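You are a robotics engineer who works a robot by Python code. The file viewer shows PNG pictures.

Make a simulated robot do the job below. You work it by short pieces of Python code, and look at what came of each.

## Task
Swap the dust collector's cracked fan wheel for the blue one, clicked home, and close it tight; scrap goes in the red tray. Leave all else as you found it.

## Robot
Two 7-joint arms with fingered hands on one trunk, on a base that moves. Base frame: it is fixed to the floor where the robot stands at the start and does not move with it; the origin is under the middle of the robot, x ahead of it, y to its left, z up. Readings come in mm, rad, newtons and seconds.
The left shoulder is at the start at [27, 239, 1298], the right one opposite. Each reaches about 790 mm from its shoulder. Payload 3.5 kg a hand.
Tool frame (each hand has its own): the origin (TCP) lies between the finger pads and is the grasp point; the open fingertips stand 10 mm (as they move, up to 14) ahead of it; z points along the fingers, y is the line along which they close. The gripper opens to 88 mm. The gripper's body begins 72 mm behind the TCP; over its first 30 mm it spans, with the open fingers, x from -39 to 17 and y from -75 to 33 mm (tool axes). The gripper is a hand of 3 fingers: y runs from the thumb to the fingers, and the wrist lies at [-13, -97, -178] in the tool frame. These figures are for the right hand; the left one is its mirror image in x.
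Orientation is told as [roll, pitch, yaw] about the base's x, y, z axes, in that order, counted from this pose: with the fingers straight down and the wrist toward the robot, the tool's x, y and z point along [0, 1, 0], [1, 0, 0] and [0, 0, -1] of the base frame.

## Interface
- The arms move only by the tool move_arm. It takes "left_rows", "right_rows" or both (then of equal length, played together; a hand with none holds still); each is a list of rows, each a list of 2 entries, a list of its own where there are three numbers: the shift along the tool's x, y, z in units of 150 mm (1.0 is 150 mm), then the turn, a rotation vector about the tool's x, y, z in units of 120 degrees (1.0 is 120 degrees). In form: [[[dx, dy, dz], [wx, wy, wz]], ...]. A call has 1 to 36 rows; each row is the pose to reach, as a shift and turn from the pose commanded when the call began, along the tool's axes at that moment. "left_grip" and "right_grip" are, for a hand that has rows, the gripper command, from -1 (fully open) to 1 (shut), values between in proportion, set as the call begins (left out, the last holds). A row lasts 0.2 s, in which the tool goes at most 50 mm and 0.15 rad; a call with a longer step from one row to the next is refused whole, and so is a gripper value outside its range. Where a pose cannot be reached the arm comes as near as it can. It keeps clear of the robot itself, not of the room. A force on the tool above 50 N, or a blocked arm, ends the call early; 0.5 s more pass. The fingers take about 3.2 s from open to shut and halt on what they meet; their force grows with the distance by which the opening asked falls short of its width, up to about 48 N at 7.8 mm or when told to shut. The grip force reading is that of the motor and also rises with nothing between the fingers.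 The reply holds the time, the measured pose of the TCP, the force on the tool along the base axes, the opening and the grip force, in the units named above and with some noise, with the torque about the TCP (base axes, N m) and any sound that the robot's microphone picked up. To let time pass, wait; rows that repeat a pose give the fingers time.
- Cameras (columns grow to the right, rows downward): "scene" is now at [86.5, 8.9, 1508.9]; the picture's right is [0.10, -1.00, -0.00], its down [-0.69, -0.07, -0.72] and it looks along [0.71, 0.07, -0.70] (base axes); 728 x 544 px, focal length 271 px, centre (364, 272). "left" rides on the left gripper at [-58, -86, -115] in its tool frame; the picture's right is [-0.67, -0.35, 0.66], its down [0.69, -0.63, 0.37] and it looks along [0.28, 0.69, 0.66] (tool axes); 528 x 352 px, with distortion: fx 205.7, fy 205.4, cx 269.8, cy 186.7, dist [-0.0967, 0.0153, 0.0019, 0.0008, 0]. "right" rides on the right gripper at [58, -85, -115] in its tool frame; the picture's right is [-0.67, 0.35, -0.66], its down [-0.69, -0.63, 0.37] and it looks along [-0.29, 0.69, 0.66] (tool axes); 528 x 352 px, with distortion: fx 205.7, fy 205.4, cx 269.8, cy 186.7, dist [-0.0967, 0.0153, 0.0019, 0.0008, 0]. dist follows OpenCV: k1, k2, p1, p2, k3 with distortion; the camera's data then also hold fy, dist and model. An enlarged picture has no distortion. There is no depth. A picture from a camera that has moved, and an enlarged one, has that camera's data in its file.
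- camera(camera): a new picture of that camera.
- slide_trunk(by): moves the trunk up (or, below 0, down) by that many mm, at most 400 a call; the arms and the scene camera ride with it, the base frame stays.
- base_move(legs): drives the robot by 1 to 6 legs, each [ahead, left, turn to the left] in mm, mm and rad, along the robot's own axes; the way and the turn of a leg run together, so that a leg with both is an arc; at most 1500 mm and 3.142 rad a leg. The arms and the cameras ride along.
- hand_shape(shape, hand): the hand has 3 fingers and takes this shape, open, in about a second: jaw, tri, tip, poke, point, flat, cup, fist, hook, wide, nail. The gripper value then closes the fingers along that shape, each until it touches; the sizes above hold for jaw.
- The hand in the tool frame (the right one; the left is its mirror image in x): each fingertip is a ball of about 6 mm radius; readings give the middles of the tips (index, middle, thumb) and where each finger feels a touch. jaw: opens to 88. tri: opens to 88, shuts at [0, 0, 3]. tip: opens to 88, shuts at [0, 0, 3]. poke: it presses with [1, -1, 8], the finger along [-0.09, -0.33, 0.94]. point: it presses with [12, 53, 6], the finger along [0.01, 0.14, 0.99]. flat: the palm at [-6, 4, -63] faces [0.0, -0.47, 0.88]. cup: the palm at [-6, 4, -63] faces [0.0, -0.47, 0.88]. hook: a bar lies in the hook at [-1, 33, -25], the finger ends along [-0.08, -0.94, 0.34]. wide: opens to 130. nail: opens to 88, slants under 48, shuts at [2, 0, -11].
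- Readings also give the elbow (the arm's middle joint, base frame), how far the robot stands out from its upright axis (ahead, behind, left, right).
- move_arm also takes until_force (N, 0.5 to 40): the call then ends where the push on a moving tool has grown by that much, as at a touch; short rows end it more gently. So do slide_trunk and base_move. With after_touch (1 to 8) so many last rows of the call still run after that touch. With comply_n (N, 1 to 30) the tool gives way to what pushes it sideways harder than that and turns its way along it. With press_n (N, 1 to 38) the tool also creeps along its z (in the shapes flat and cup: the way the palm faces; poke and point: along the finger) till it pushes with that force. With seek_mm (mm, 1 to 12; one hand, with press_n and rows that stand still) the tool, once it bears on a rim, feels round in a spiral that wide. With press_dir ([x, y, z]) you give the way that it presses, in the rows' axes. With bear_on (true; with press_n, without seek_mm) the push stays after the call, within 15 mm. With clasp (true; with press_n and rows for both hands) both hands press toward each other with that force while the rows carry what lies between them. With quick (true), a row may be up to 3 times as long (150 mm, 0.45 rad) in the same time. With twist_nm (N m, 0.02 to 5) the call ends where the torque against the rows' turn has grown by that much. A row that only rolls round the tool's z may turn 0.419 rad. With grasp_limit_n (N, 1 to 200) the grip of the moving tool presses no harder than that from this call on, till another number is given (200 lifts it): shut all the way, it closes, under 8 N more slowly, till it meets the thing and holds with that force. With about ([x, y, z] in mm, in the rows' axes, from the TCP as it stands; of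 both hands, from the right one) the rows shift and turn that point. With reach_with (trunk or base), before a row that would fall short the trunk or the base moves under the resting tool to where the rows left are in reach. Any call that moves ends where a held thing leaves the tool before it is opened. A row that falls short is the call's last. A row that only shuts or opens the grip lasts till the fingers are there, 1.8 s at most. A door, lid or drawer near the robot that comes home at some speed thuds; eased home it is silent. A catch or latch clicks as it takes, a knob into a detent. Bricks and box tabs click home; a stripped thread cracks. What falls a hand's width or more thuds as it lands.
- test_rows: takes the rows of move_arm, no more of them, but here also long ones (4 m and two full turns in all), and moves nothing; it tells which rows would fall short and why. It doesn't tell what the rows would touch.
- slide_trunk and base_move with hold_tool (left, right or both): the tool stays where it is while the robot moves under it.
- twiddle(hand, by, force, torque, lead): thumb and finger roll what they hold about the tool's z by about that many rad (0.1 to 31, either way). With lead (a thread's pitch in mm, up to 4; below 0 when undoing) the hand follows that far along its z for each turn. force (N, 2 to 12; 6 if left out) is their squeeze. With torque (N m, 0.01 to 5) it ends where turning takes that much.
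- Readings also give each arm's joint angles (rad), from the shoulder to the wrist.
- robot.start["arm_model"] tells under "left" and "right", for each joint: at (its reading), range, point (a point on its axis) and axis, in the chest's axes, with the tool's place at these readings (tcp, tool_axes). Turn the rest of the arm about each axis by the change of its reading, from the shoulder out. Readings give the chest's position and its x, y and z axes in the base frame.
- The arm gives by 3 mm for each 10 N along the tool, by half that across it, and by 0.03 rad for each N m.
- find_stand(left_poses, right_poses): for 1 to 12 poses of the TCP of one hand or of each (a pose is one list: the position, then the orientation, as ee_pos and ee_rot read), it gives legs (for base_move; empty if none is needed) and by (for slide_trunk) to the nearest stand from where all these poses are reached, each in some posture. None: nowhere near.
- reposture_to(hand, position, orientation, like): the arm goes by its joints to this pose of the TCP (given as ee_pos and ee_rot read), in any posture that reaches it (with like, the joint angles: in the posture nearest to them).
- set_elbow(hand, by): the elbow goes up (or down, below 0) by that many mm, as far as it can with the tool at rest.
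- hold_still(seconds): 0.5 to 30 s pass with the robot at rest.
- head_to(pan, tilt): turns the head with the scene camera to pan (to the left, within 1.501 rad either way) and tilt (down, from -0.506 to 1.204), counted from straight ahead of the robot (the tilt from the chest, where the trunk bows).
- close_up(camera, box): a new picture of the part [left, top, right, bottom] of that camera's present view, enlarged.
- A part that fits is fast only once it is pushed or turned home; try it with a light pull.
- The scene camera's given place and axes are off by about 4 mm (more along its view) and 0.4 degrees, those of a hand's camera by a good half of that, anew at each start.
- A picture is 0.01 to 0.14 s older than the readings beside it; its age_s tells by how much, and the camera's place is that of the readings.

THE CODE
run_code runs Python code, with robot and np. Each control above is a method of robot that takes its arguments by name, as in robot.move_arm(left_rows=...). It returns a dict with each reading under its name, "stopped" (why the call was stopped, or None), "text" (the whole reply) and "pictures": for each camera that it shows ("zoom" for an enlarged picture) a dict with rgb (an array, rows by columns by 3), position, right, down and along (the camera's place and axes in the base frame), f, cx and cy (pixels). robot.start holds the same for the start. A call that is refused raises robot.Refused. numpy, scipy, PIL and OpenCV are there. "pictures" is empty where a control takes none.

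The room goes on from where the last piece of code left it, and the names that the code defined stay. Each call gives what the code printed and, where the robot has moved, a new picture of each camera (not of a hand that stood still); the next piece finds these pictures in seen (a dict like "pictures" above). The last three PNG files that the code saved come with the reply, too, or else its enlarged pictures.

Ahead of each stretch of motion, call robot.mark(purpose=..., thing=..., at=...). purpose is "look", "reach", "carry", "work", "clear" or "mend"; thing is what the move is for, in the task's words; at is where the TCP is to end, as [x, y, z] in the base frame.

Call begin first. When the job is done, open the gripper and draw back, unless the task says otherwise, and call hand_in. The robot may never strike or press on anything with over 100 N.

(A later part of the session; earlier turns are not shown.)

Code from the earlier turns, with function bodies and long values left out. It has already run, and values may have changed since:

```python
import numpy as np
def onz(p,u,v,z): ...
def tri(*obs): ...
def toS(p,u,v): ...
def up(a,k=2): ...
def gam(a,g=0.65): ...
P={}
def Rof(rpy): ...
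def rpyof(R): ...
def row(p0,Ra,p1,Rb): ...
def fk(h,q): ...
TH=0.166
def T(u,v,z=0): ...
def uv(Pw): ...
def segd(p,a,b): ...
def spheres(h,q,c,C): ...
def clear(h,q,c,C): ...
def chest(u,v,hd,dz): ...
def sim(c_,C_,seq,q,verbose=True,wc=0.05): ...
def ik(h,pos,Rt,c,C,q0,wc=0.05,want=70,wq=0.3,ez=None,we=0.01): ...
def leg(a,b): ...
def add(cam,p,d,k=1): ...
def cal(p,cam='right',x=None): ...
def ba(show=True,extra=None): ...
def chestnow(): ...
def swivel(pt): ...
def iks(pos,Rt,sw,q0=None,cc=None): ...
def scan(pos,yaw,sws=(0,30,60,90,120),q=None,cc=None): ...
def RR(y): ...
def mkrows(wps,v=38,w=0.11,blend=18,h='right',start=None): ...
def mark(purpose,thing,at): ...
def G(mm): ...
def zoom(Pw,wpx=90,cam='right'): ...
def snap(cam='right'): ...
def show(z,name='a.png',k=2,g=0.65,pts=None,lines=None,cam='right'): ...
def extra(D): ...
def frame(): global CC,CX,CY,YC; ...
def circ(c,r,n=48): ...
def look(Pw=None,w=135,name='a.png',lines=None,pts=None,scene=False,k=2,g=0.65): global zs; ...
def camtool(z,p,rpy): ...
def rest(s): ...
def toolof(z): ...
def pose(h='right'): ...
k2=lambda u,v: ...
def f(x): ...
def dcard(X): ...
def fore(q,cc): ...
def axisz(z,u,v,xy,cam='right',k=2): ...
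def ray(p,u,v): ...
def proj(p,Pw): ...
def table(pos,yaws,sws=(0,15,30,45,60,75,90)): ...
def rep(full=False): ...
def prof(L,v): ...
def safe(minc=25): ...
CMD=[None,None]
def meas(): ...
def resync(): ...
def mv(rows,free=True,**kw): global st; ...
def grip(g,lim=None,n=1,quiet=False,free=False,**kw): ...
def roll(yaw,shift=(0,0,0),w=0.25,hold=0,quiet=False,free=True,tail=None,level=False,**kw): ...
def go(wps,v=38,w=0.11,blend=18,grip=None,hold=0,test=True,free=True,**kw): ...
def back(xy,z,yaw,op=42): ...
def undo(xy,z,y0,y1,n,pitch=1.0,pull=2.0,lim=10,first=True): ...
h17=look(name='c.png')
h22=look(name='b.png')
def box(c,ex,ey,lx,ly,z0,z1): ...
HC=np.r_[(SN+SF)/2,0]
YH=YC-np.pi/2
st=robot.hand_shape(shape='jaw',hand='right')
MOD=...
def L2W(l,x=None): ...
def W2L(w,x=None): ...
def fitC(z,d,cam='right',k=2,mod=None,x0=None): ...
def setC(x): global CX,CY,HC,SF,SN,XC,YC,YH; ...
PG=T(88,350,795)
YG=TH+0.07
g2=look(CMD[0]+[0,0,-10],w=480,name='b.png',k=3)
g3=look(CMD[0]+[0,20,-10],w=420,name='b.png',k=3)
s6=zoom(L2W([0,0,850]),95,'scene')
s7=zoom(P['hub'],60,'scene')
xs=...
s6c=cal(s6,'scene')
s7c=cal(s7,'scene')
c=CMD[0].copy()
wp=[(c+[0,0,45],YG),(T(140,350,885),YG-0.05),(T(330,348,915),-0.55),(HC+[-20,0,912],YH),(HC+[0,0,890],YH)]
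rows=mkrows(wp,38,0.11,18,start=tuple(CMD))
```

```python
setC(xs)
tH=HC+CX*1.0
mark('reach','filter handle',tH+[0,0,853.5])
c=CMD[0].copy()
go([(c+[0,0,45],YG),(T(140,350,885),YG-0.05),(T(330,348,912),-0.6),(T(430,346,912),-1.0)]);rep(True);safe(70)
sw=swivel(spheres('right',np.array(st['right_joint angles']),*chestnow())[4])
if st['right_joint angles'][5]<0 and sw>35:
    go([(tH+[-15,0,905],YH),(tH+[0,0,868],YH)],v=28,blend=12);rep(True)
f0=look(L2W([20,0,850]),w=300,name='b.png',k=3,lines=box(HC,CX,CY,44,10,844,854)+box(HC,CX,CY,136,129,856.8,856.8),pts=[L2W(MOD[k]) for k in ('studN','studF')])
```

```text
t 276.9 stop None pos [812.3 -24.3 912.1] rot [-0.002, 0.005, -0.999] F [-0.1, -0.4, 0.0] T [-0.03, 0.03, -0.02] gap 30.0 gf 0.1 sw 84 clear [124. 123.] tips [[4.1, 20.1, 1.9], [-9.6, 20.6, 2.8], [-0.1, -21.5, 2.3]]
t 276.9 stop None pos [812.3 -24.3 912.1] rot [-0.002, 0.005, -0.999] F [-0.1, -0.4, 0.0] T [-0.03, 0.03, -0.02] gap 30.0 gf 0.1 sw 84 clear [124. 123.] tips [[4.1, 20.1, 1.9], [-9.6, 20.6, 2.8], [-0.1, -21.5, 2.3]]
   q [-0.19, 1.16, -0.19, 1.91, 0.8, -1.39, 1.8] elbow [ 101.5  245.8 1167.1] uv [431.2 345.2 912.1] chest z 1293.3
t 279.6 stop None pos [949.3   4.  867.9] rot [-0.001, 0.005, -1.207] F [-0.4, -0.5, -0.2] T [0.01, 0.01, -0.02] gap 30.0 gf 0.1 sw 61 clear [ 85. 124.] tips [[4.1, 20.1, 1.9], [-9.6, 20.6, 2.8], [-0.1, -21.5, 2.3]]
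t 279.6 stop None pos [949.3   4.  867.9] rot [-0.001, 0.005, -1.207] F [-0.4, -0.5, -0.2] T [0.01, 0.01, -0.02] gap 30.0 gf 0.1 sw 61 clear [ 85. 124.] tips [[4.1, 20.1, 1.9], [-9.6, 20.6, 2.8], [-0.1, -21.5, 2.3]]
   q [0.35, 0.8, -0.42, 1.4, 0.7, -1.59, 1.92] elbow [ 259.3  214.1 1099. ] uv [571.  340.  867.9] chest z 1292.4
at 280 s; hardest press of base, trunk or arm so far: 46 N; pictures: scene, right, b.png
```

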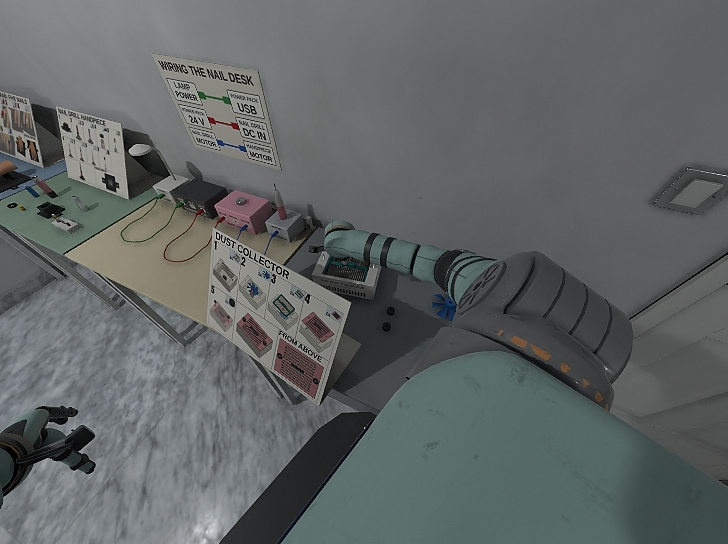

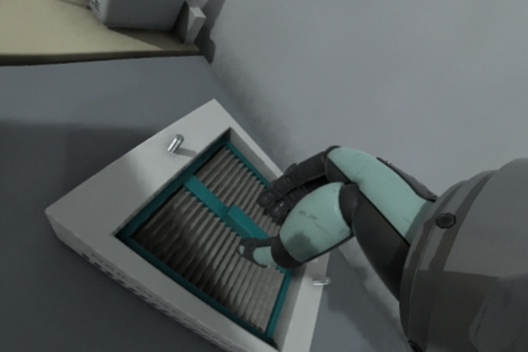

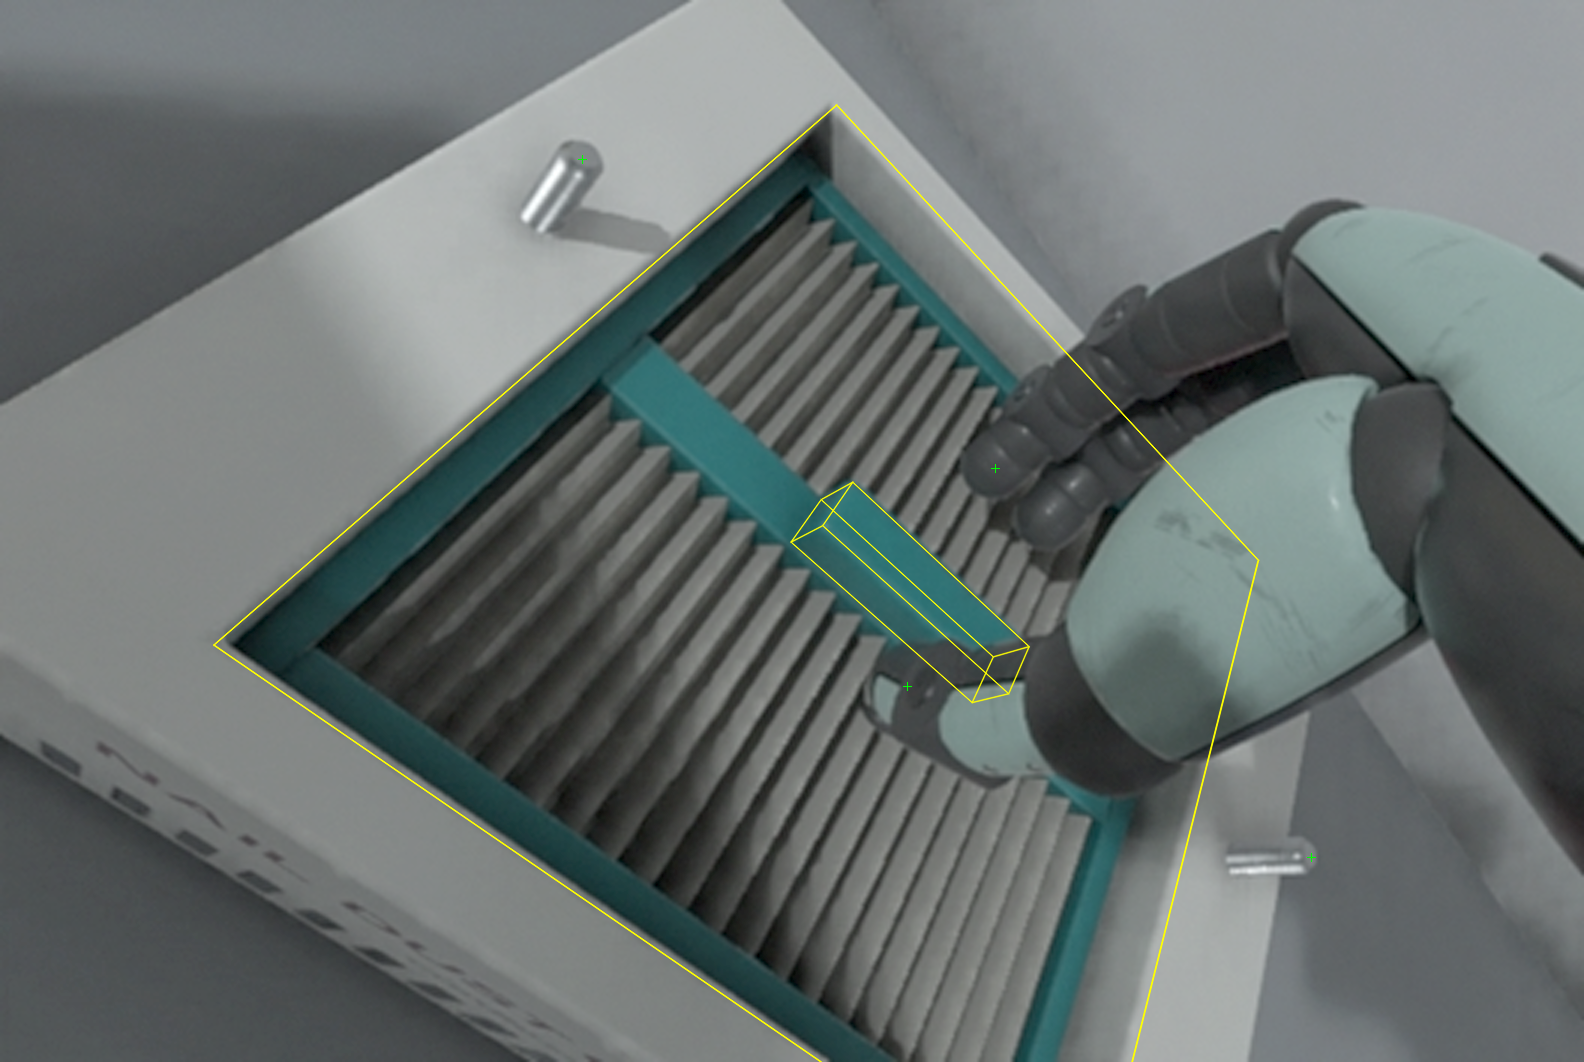

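```python
YF=YH+0.06
go([(tH+[0,0,853],YF)],v=3,until_force=2)
grip(1,lim=12)
FI_CMD=(CMD[0].copy(),CMD[1].copy());FI_MEAS=meas()
f1=look(L2W([20,0,850]),w=340,name='a.png',k=3)
PFi=T(388,385,799)
mark('carry','filter',PFi)
go([(CMD[0]+[0,0,28],None)],v=4,until_force=5);safe()
f2=look(L2W([20,0,870]),w=380,name='b.png',k=3,scene=True)
```

```text
t 281.2 stop None pos [948.5   3.8 853.3] rot [-0.004, -0.001, -1.156] F [0.2, 0.0, -0.1] T [0.0, 0.01, -0.01] gap 30.0 gf 0.1 sw 63 clear [ 87. 125.] tips [[4.1, 20.1, 1.9], [-9.6, 20.6, 2.8], [-0.1, -21.5, 2.3]]
t 283.0 stop None pos [949.5   2.3 853.1] rot [-0.003, -0.001, -1.157] F [1.9, -3.5, 0.2] T [-0.06, -0.02, -0.01] gap 6.8 gf 11.7 sw 63 clear [ 88. 124.] tips [[5.0, 8.2, 4.0], [-9.3, 8.3, 3.7], [-0.1, -10.6, 1.9]]
   > right_mean force: [0.71, -1.37, 0.16]
   > right_touch: [[6.5, 5.1, 3.1], [-9.8, 4.1, 3.5], [-0.1, -6.5, 2.6]]
t 285.2 stop None pos [948.9   3.2 879.1] rot [-0.003, -0.001, -1.158] F [0.7, -2.2, -0.5] T [-0.07, -0.04, -0.03] gap 5.7 gf 12.2 sw 62 clear [ 86. 126.] tips [[5.0, 7.2, 3.9], [-10.7, 6.3, 2.6], [-0.2, -11.0, 2.4]]
   > right_touch: [[6.3, 4.2, 4.3], [-9.7, 2.8, 4.8], [-0.6, -8.8, 2.2]]
at 285 s; hardest press of base, trunk or arm so far: 46 N; pictures: scene, right, a.png, b.png, s.png
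```

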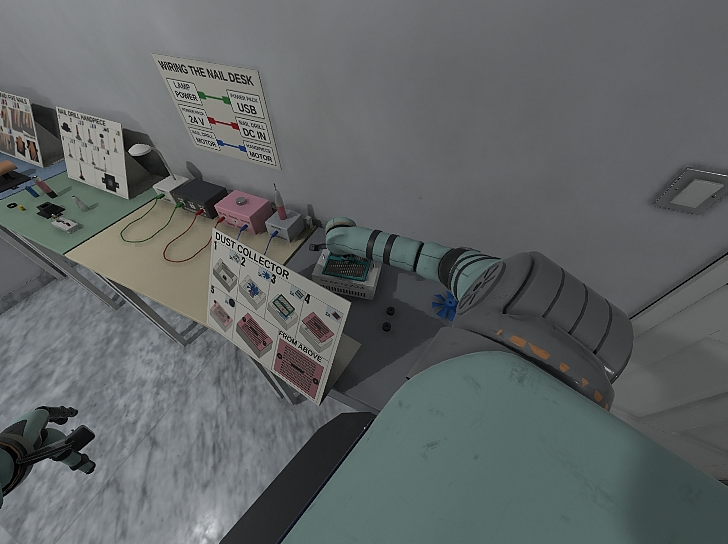

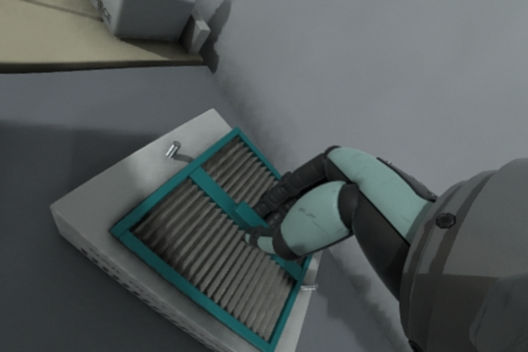

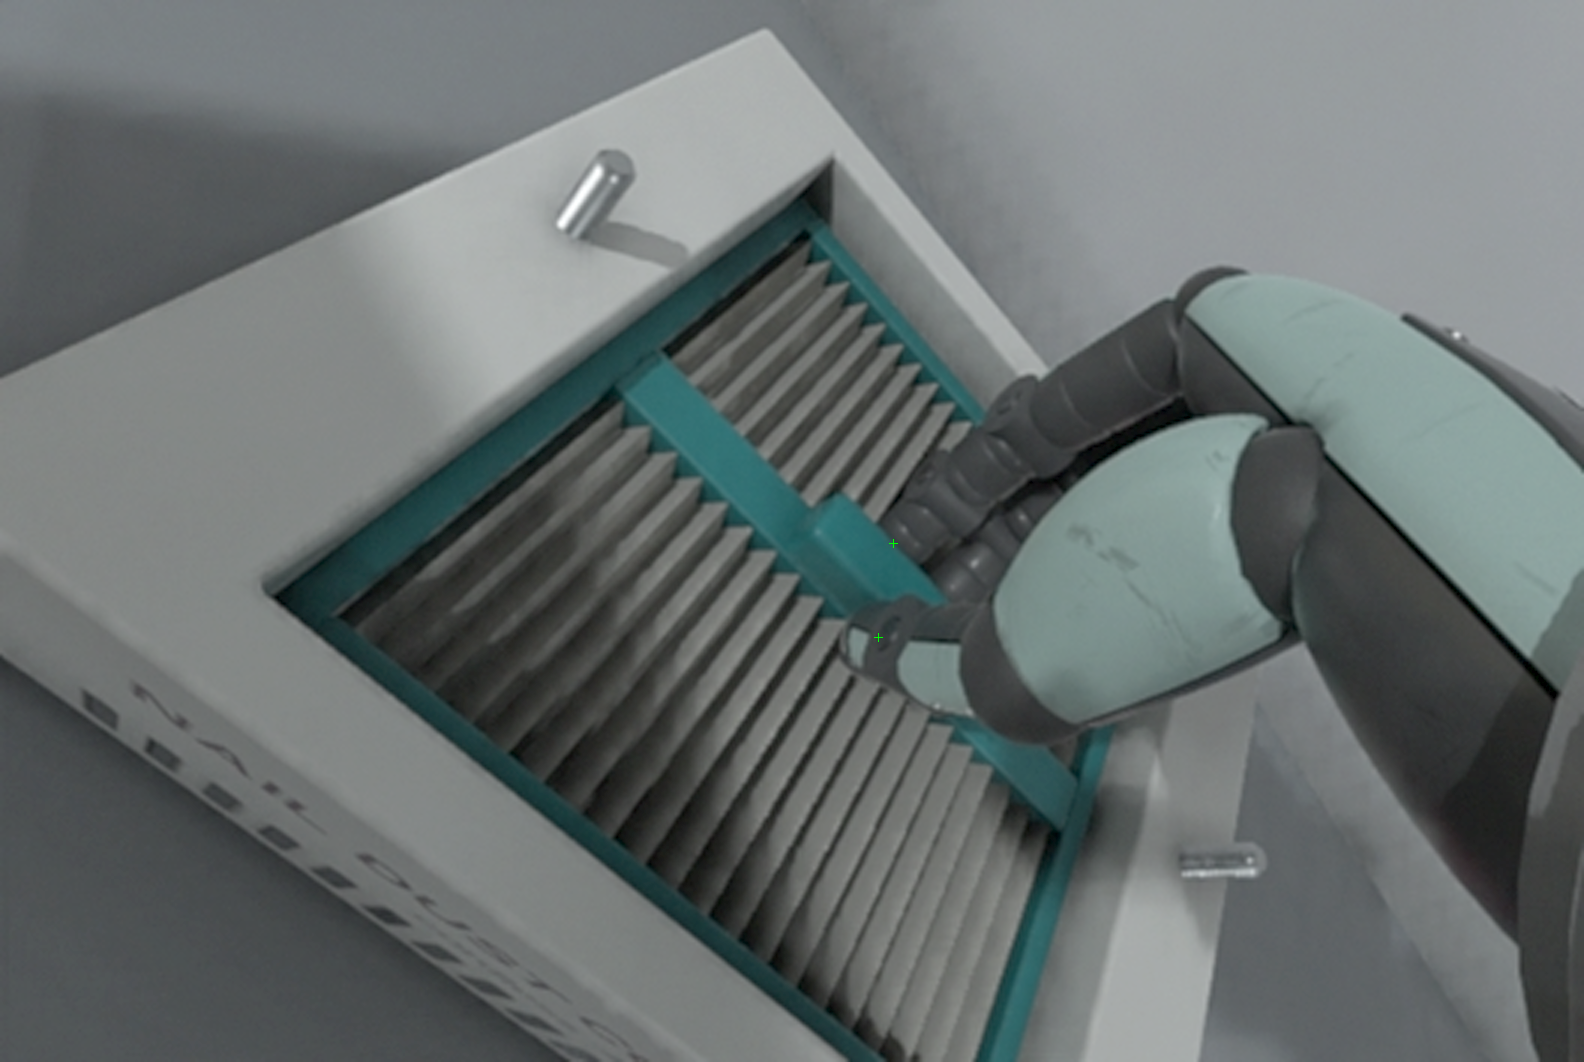

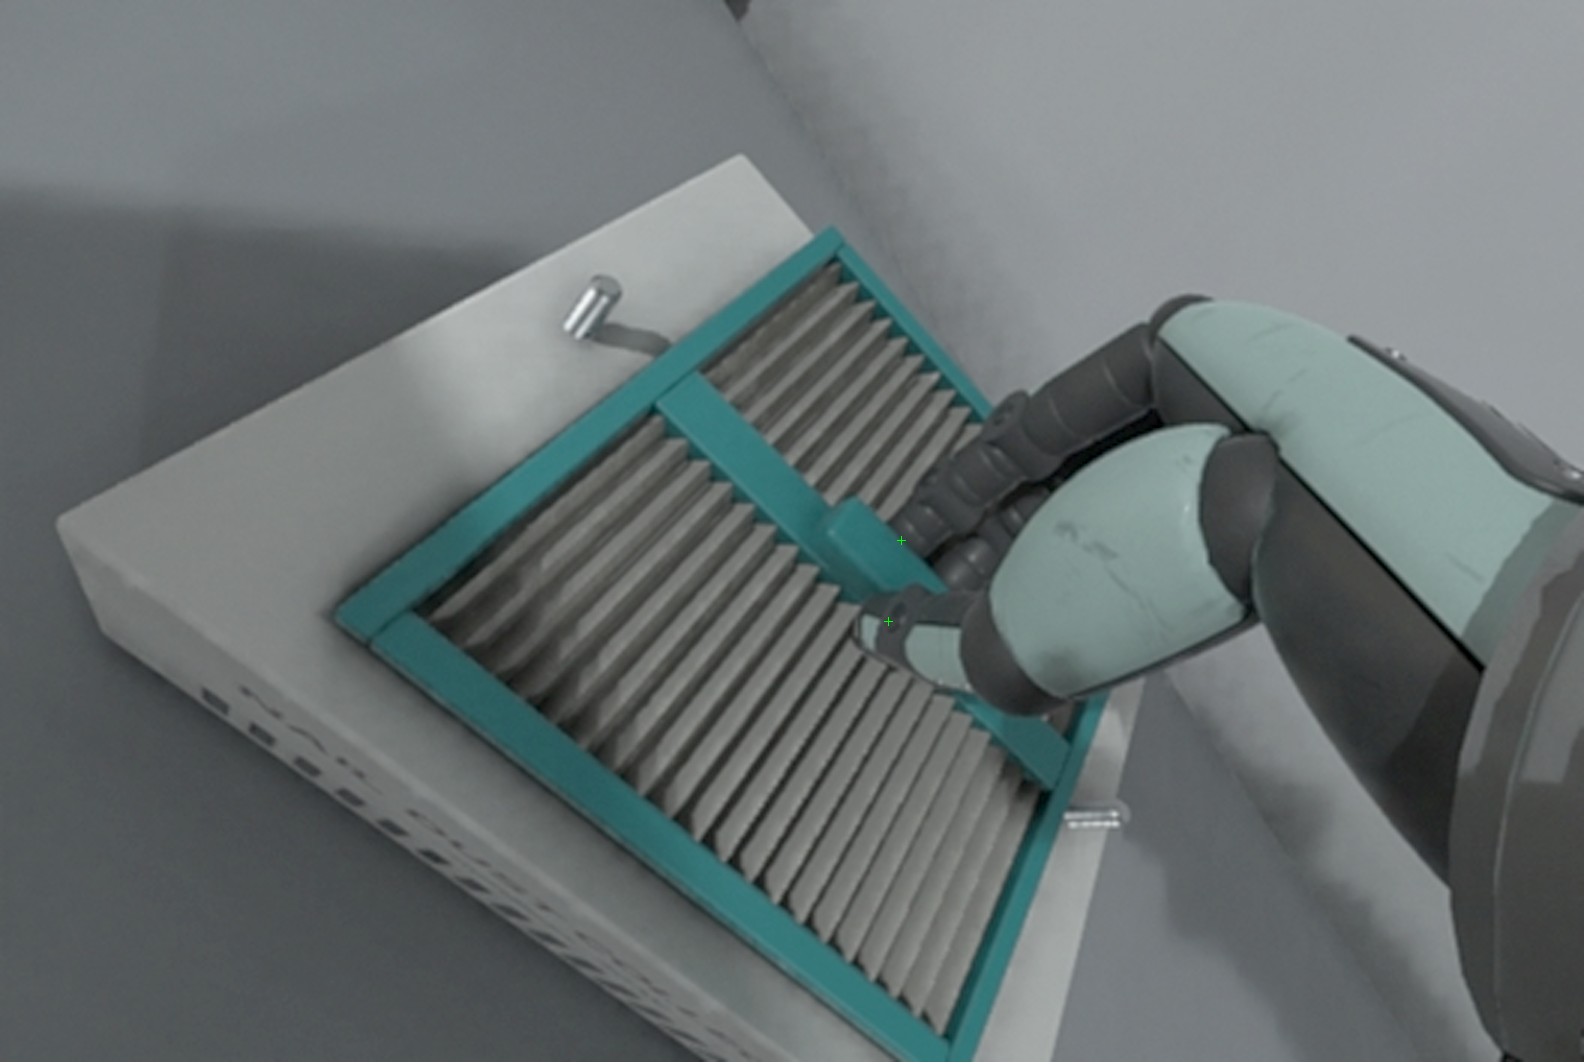

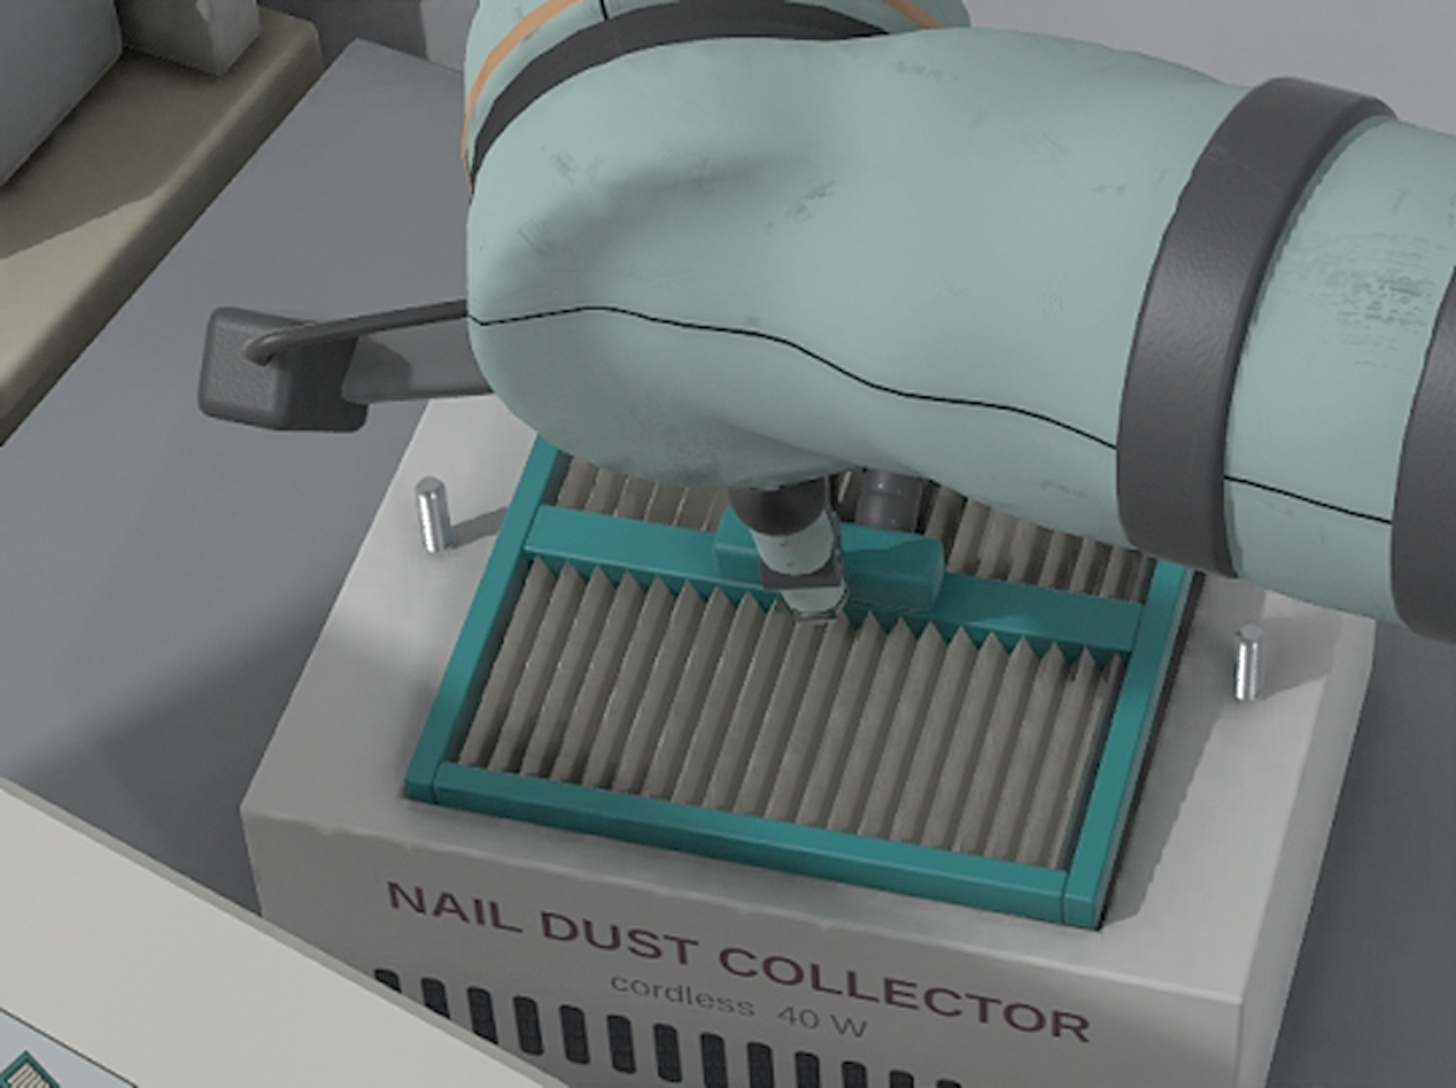

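```python
c=CMD[0].copy()
go([(c-CY*2.2+[0,0,4],None),(c-CY*2.5+[0,0,34],None)],v=7,blend=1.5);safe()
f3=look(CMD[0]+CX*20-[0,0,10],w=380,name='a.png',k=3,scene=True)
if np.linalg.norm(st['right_contact_force'][:2])<1.5:
    c=CMD[0].copy();YFp=TH-np.pi/2+0.06+0.1
    go([(c+[-20,-8,6],YF),(PFi+[0,0,120],YFp),(PFi+[0,0,24],YFp)],v=28,blend=10);safe()
f4=look(CMD[0]+CX*20-[0,0,10],w=480,name='b.png',k=3)
```

```text
t 287.1 stop None pos [949.2   2.1 914. ] rot [-0.006, 0.0, -1.156] F [0.1, 0.1, 0.3] T [-0.02, -0.01, -0.02] gap 6.1 gf 11.9 sw 62 clear [ 96. 123.] tips [[5.0, 7.2, 3.9], [-9.4, 7.9, 4.3], [-0.6, -11.5, 2.0]]
   > right_touch: [[5.0, 3.2, 4.6], [-8.8, 3.7, 3.6], [0.3, -8.7, 1.9]]
t 290.0 stop None pos [778.9 -70.8 821.8] rot [0.001, 0.002, -1.242] F [0.5, -0.6, -0.5] T [-0.01, 0.01, 0.02] gap 6.1 gf 11.8 sw 83 clear [163.  80.] tips [[5.0, 7.2, 3.9], [-8.6, 8.5, 3.3], [0.2, -12.8, 1.4]]
   > right_touch: [[6.2, 3.8, 3.9], [-9.4, 4.2, 3.2], [-0.1, -8.0, 1.9]]
at 290 s; hardest press of base, trunk or arm so far: 46 N; pictures: scene, right, a.png, s.png, b.png
```

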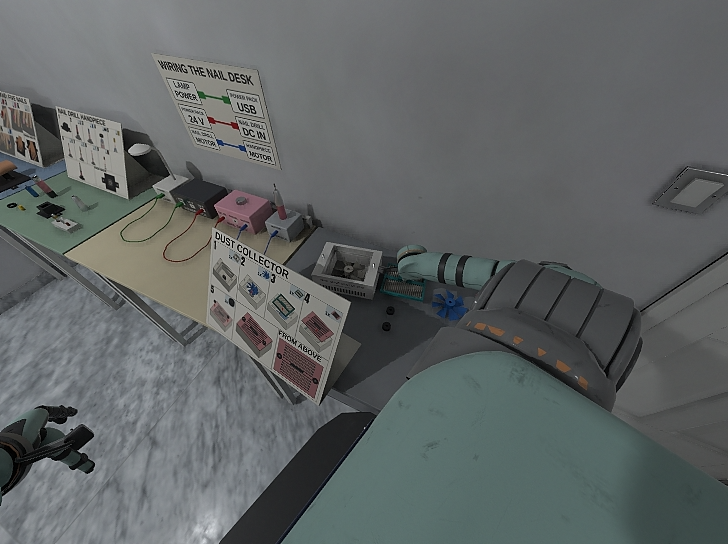

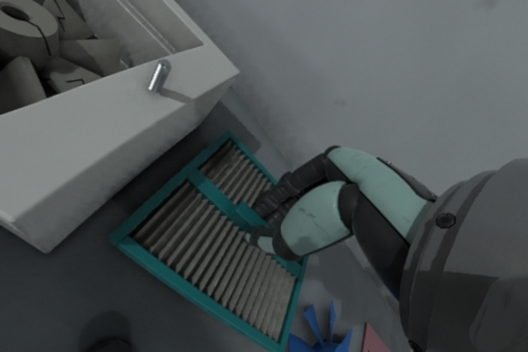

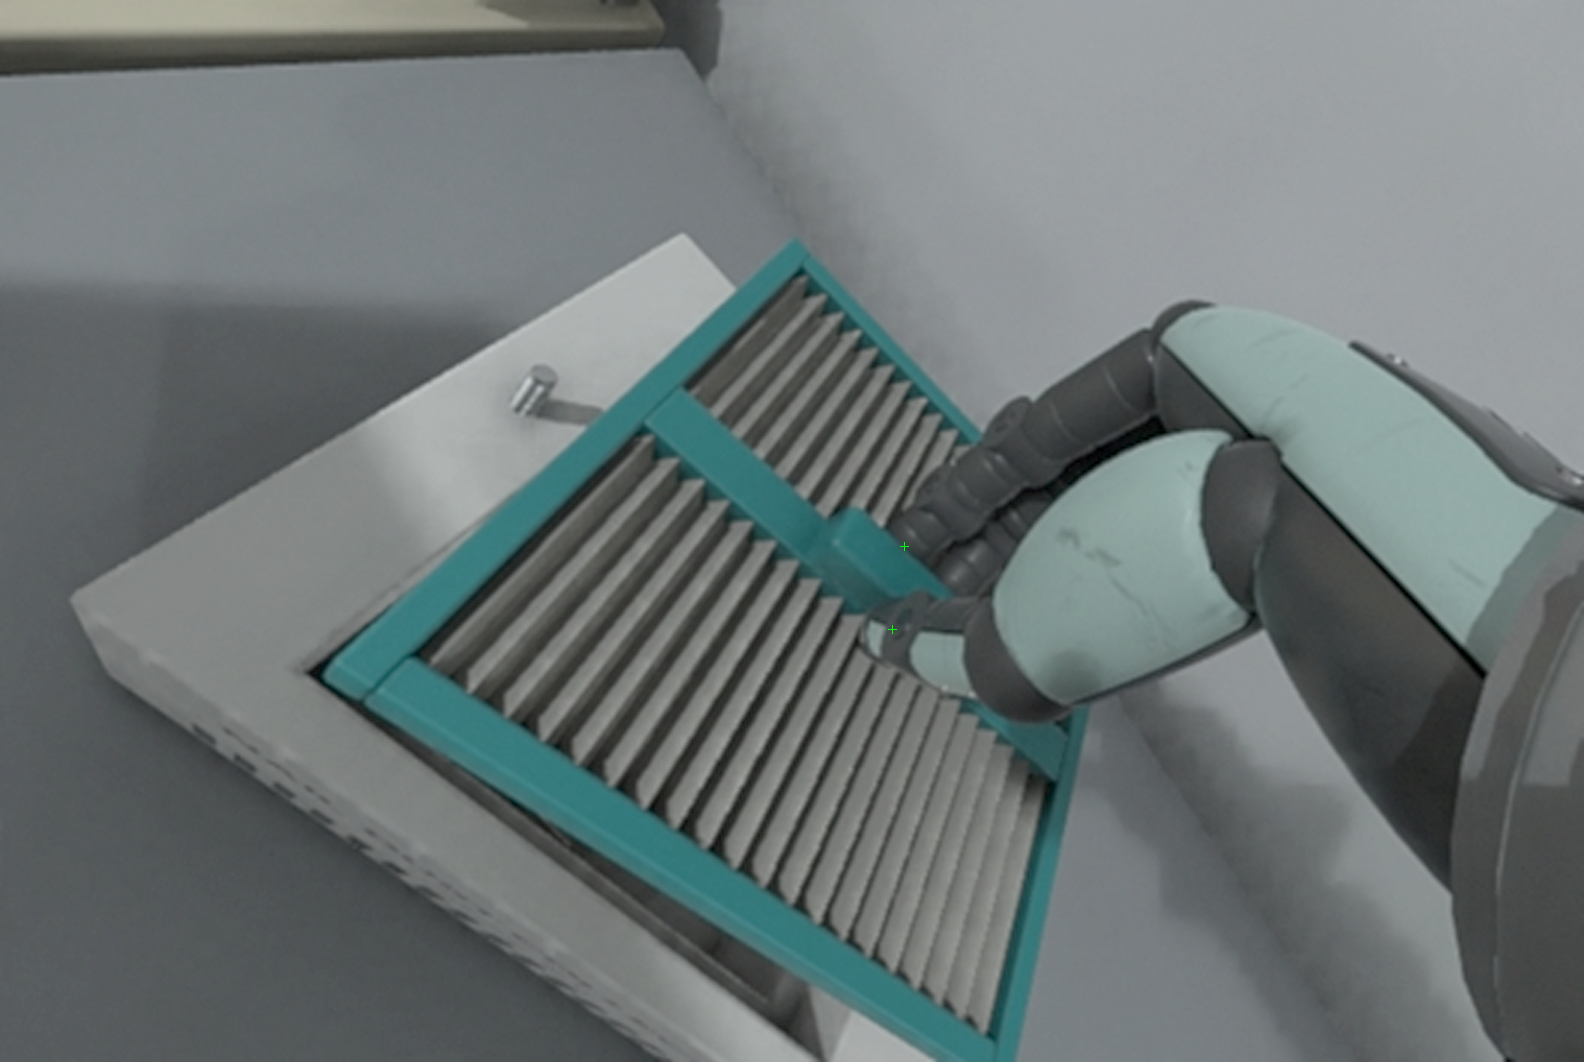

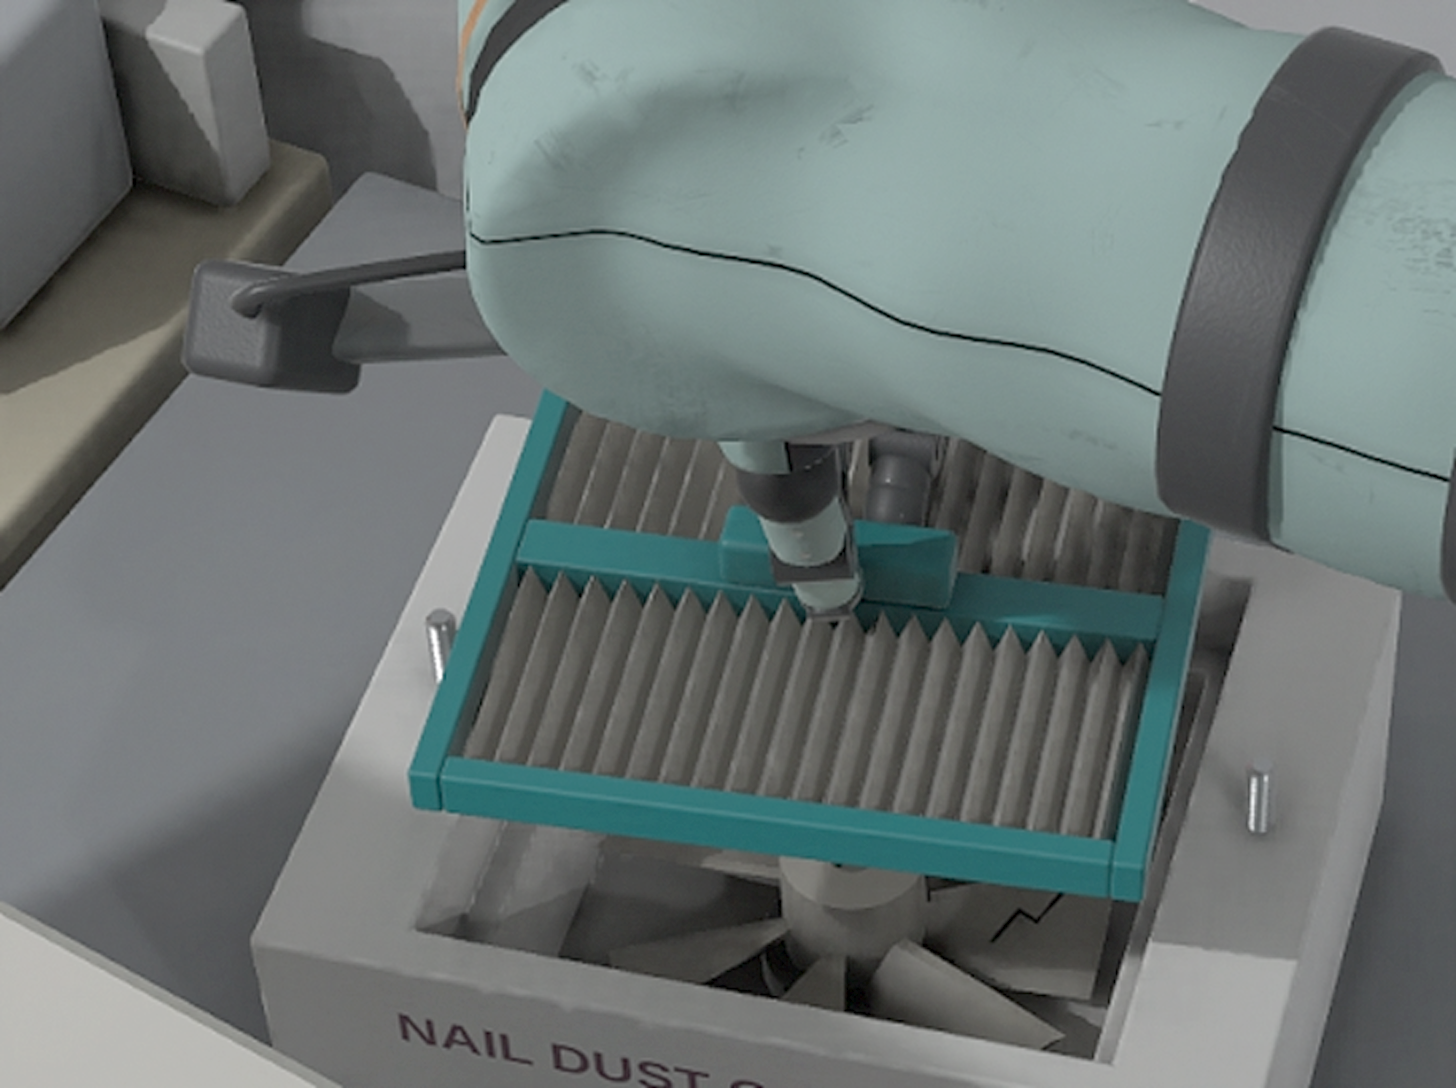

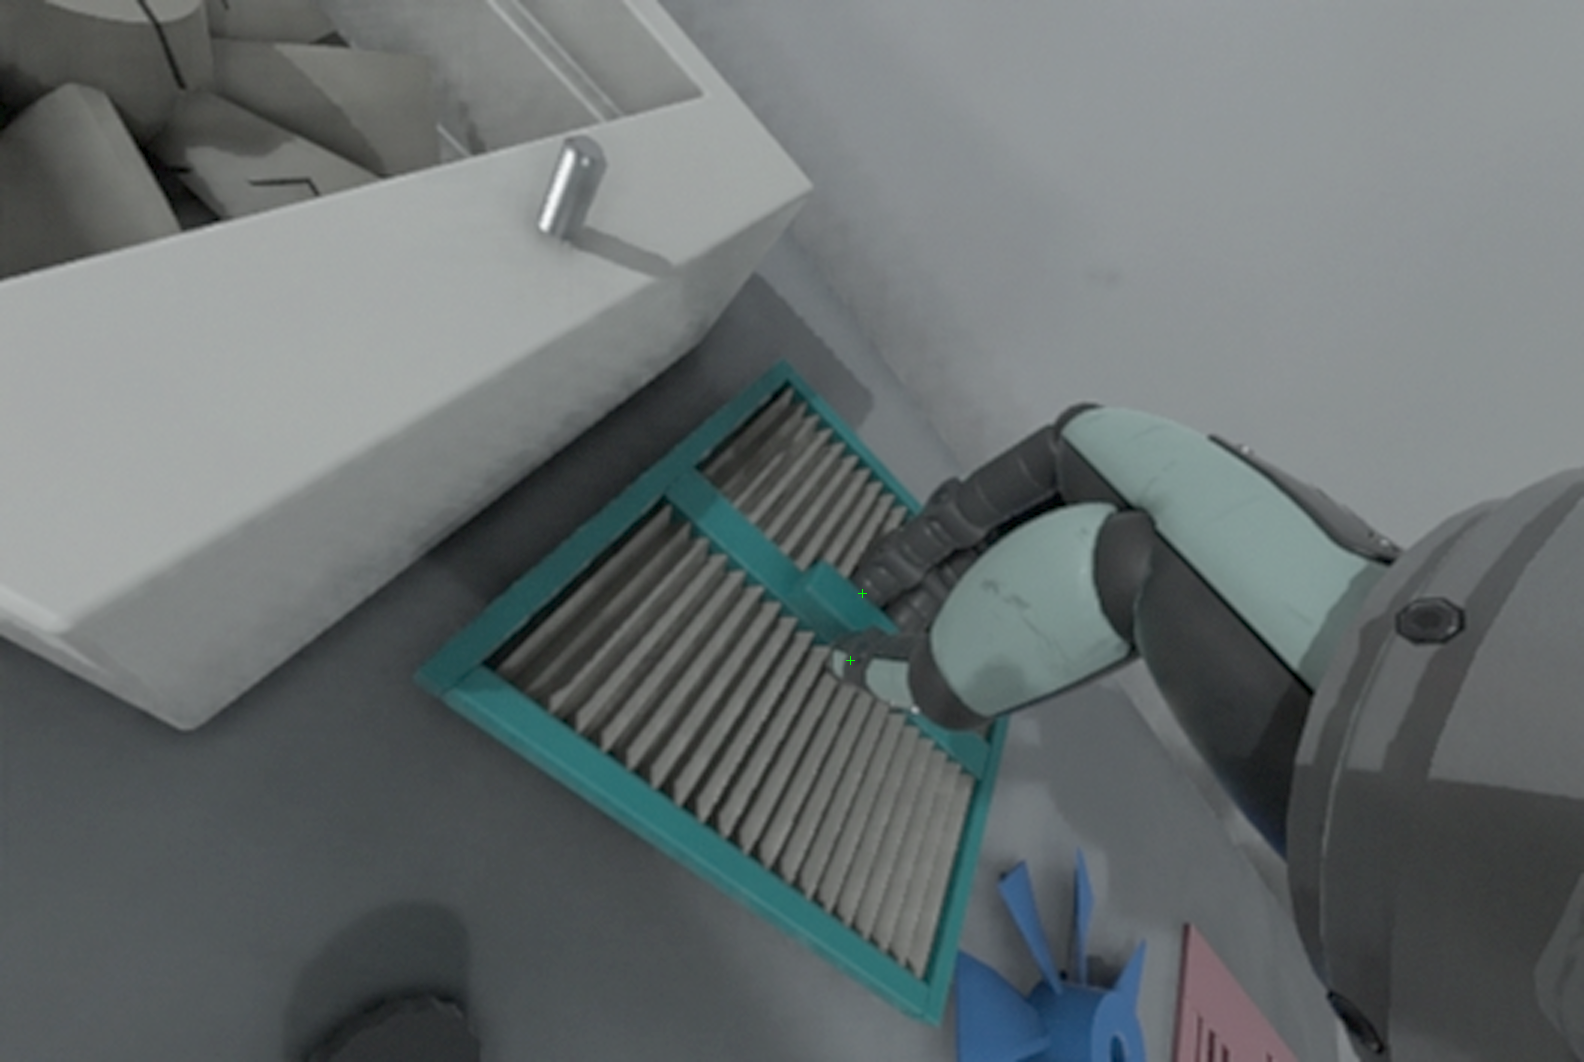

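```python
go([(np.r_[CMD[0][:2],798],YFp)],v=4,until_force=4,free=False)
mark('clear','filter',CMD[0]+[0,0,50])
if CMD[0][2]<804: grip(G(30),free=True)
PFi_CMD=(CMD[0].copy(),CMD[1].copy())
f5=look(CMD[0]+CX*15-[0,0,10],w=440,name='b.png',k=3)
snap('scene');s8=zoom(L2W([0,0,840]),95,'scene');show(s8,'a.png',cam='scene',g=0.5,pts=[L2W(MOD[k]) for k in ('studN','studF')]+[L2W([0,0,830])])
```

```text
t 292.4 stop stopped in row 9 (right hand): the force on the tool changed by as much as was asked; the commanded pose now lies on the row's line, as far along as the tool got pos [776.6 -71.  801.5] rot [0.001, 0.001, -1.241] F [1.2, -0.1, 1.3] T [-0.01, 0.01, 0.01] gap 6.4 gf 12.1 sw 82 clear [167.  80.] tips [[5.0, 7.2, 3.9], [-8.6, 8.5, 3.3], [0.9, -11.9, 2.2]]
   > right_touch: [[6.2, 3.9, 4.6], [-9.1, 4.0, 4.2], [1.2, -8.0, 2.6]]
   > stopped in row 9 (right hand): the force on the tool changed by as much as was asked; the commanded pose now lies on the row's line, as far along as the tool got
t 294.0 stop None pos [776.6 -71.1 801. ] rot [0.001, 0.002, -1.241] F [0.4, 0.9, -0.4] T [0.02, 0.02, 0.01] gap 31.1 gf 0.1 sw 82 clear [168.  80.] tips [[5.2, 20.8, 3.4], [-10.3, 20.7, 3.1], [0.5, -20.9, 2.2]]
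   > right_mean force: [0.09, -0.11, 0.44]
at 294 s; hardest press of base, trunk or arm so far: 46 N; pictures: scene, right, b.png, a.png
```

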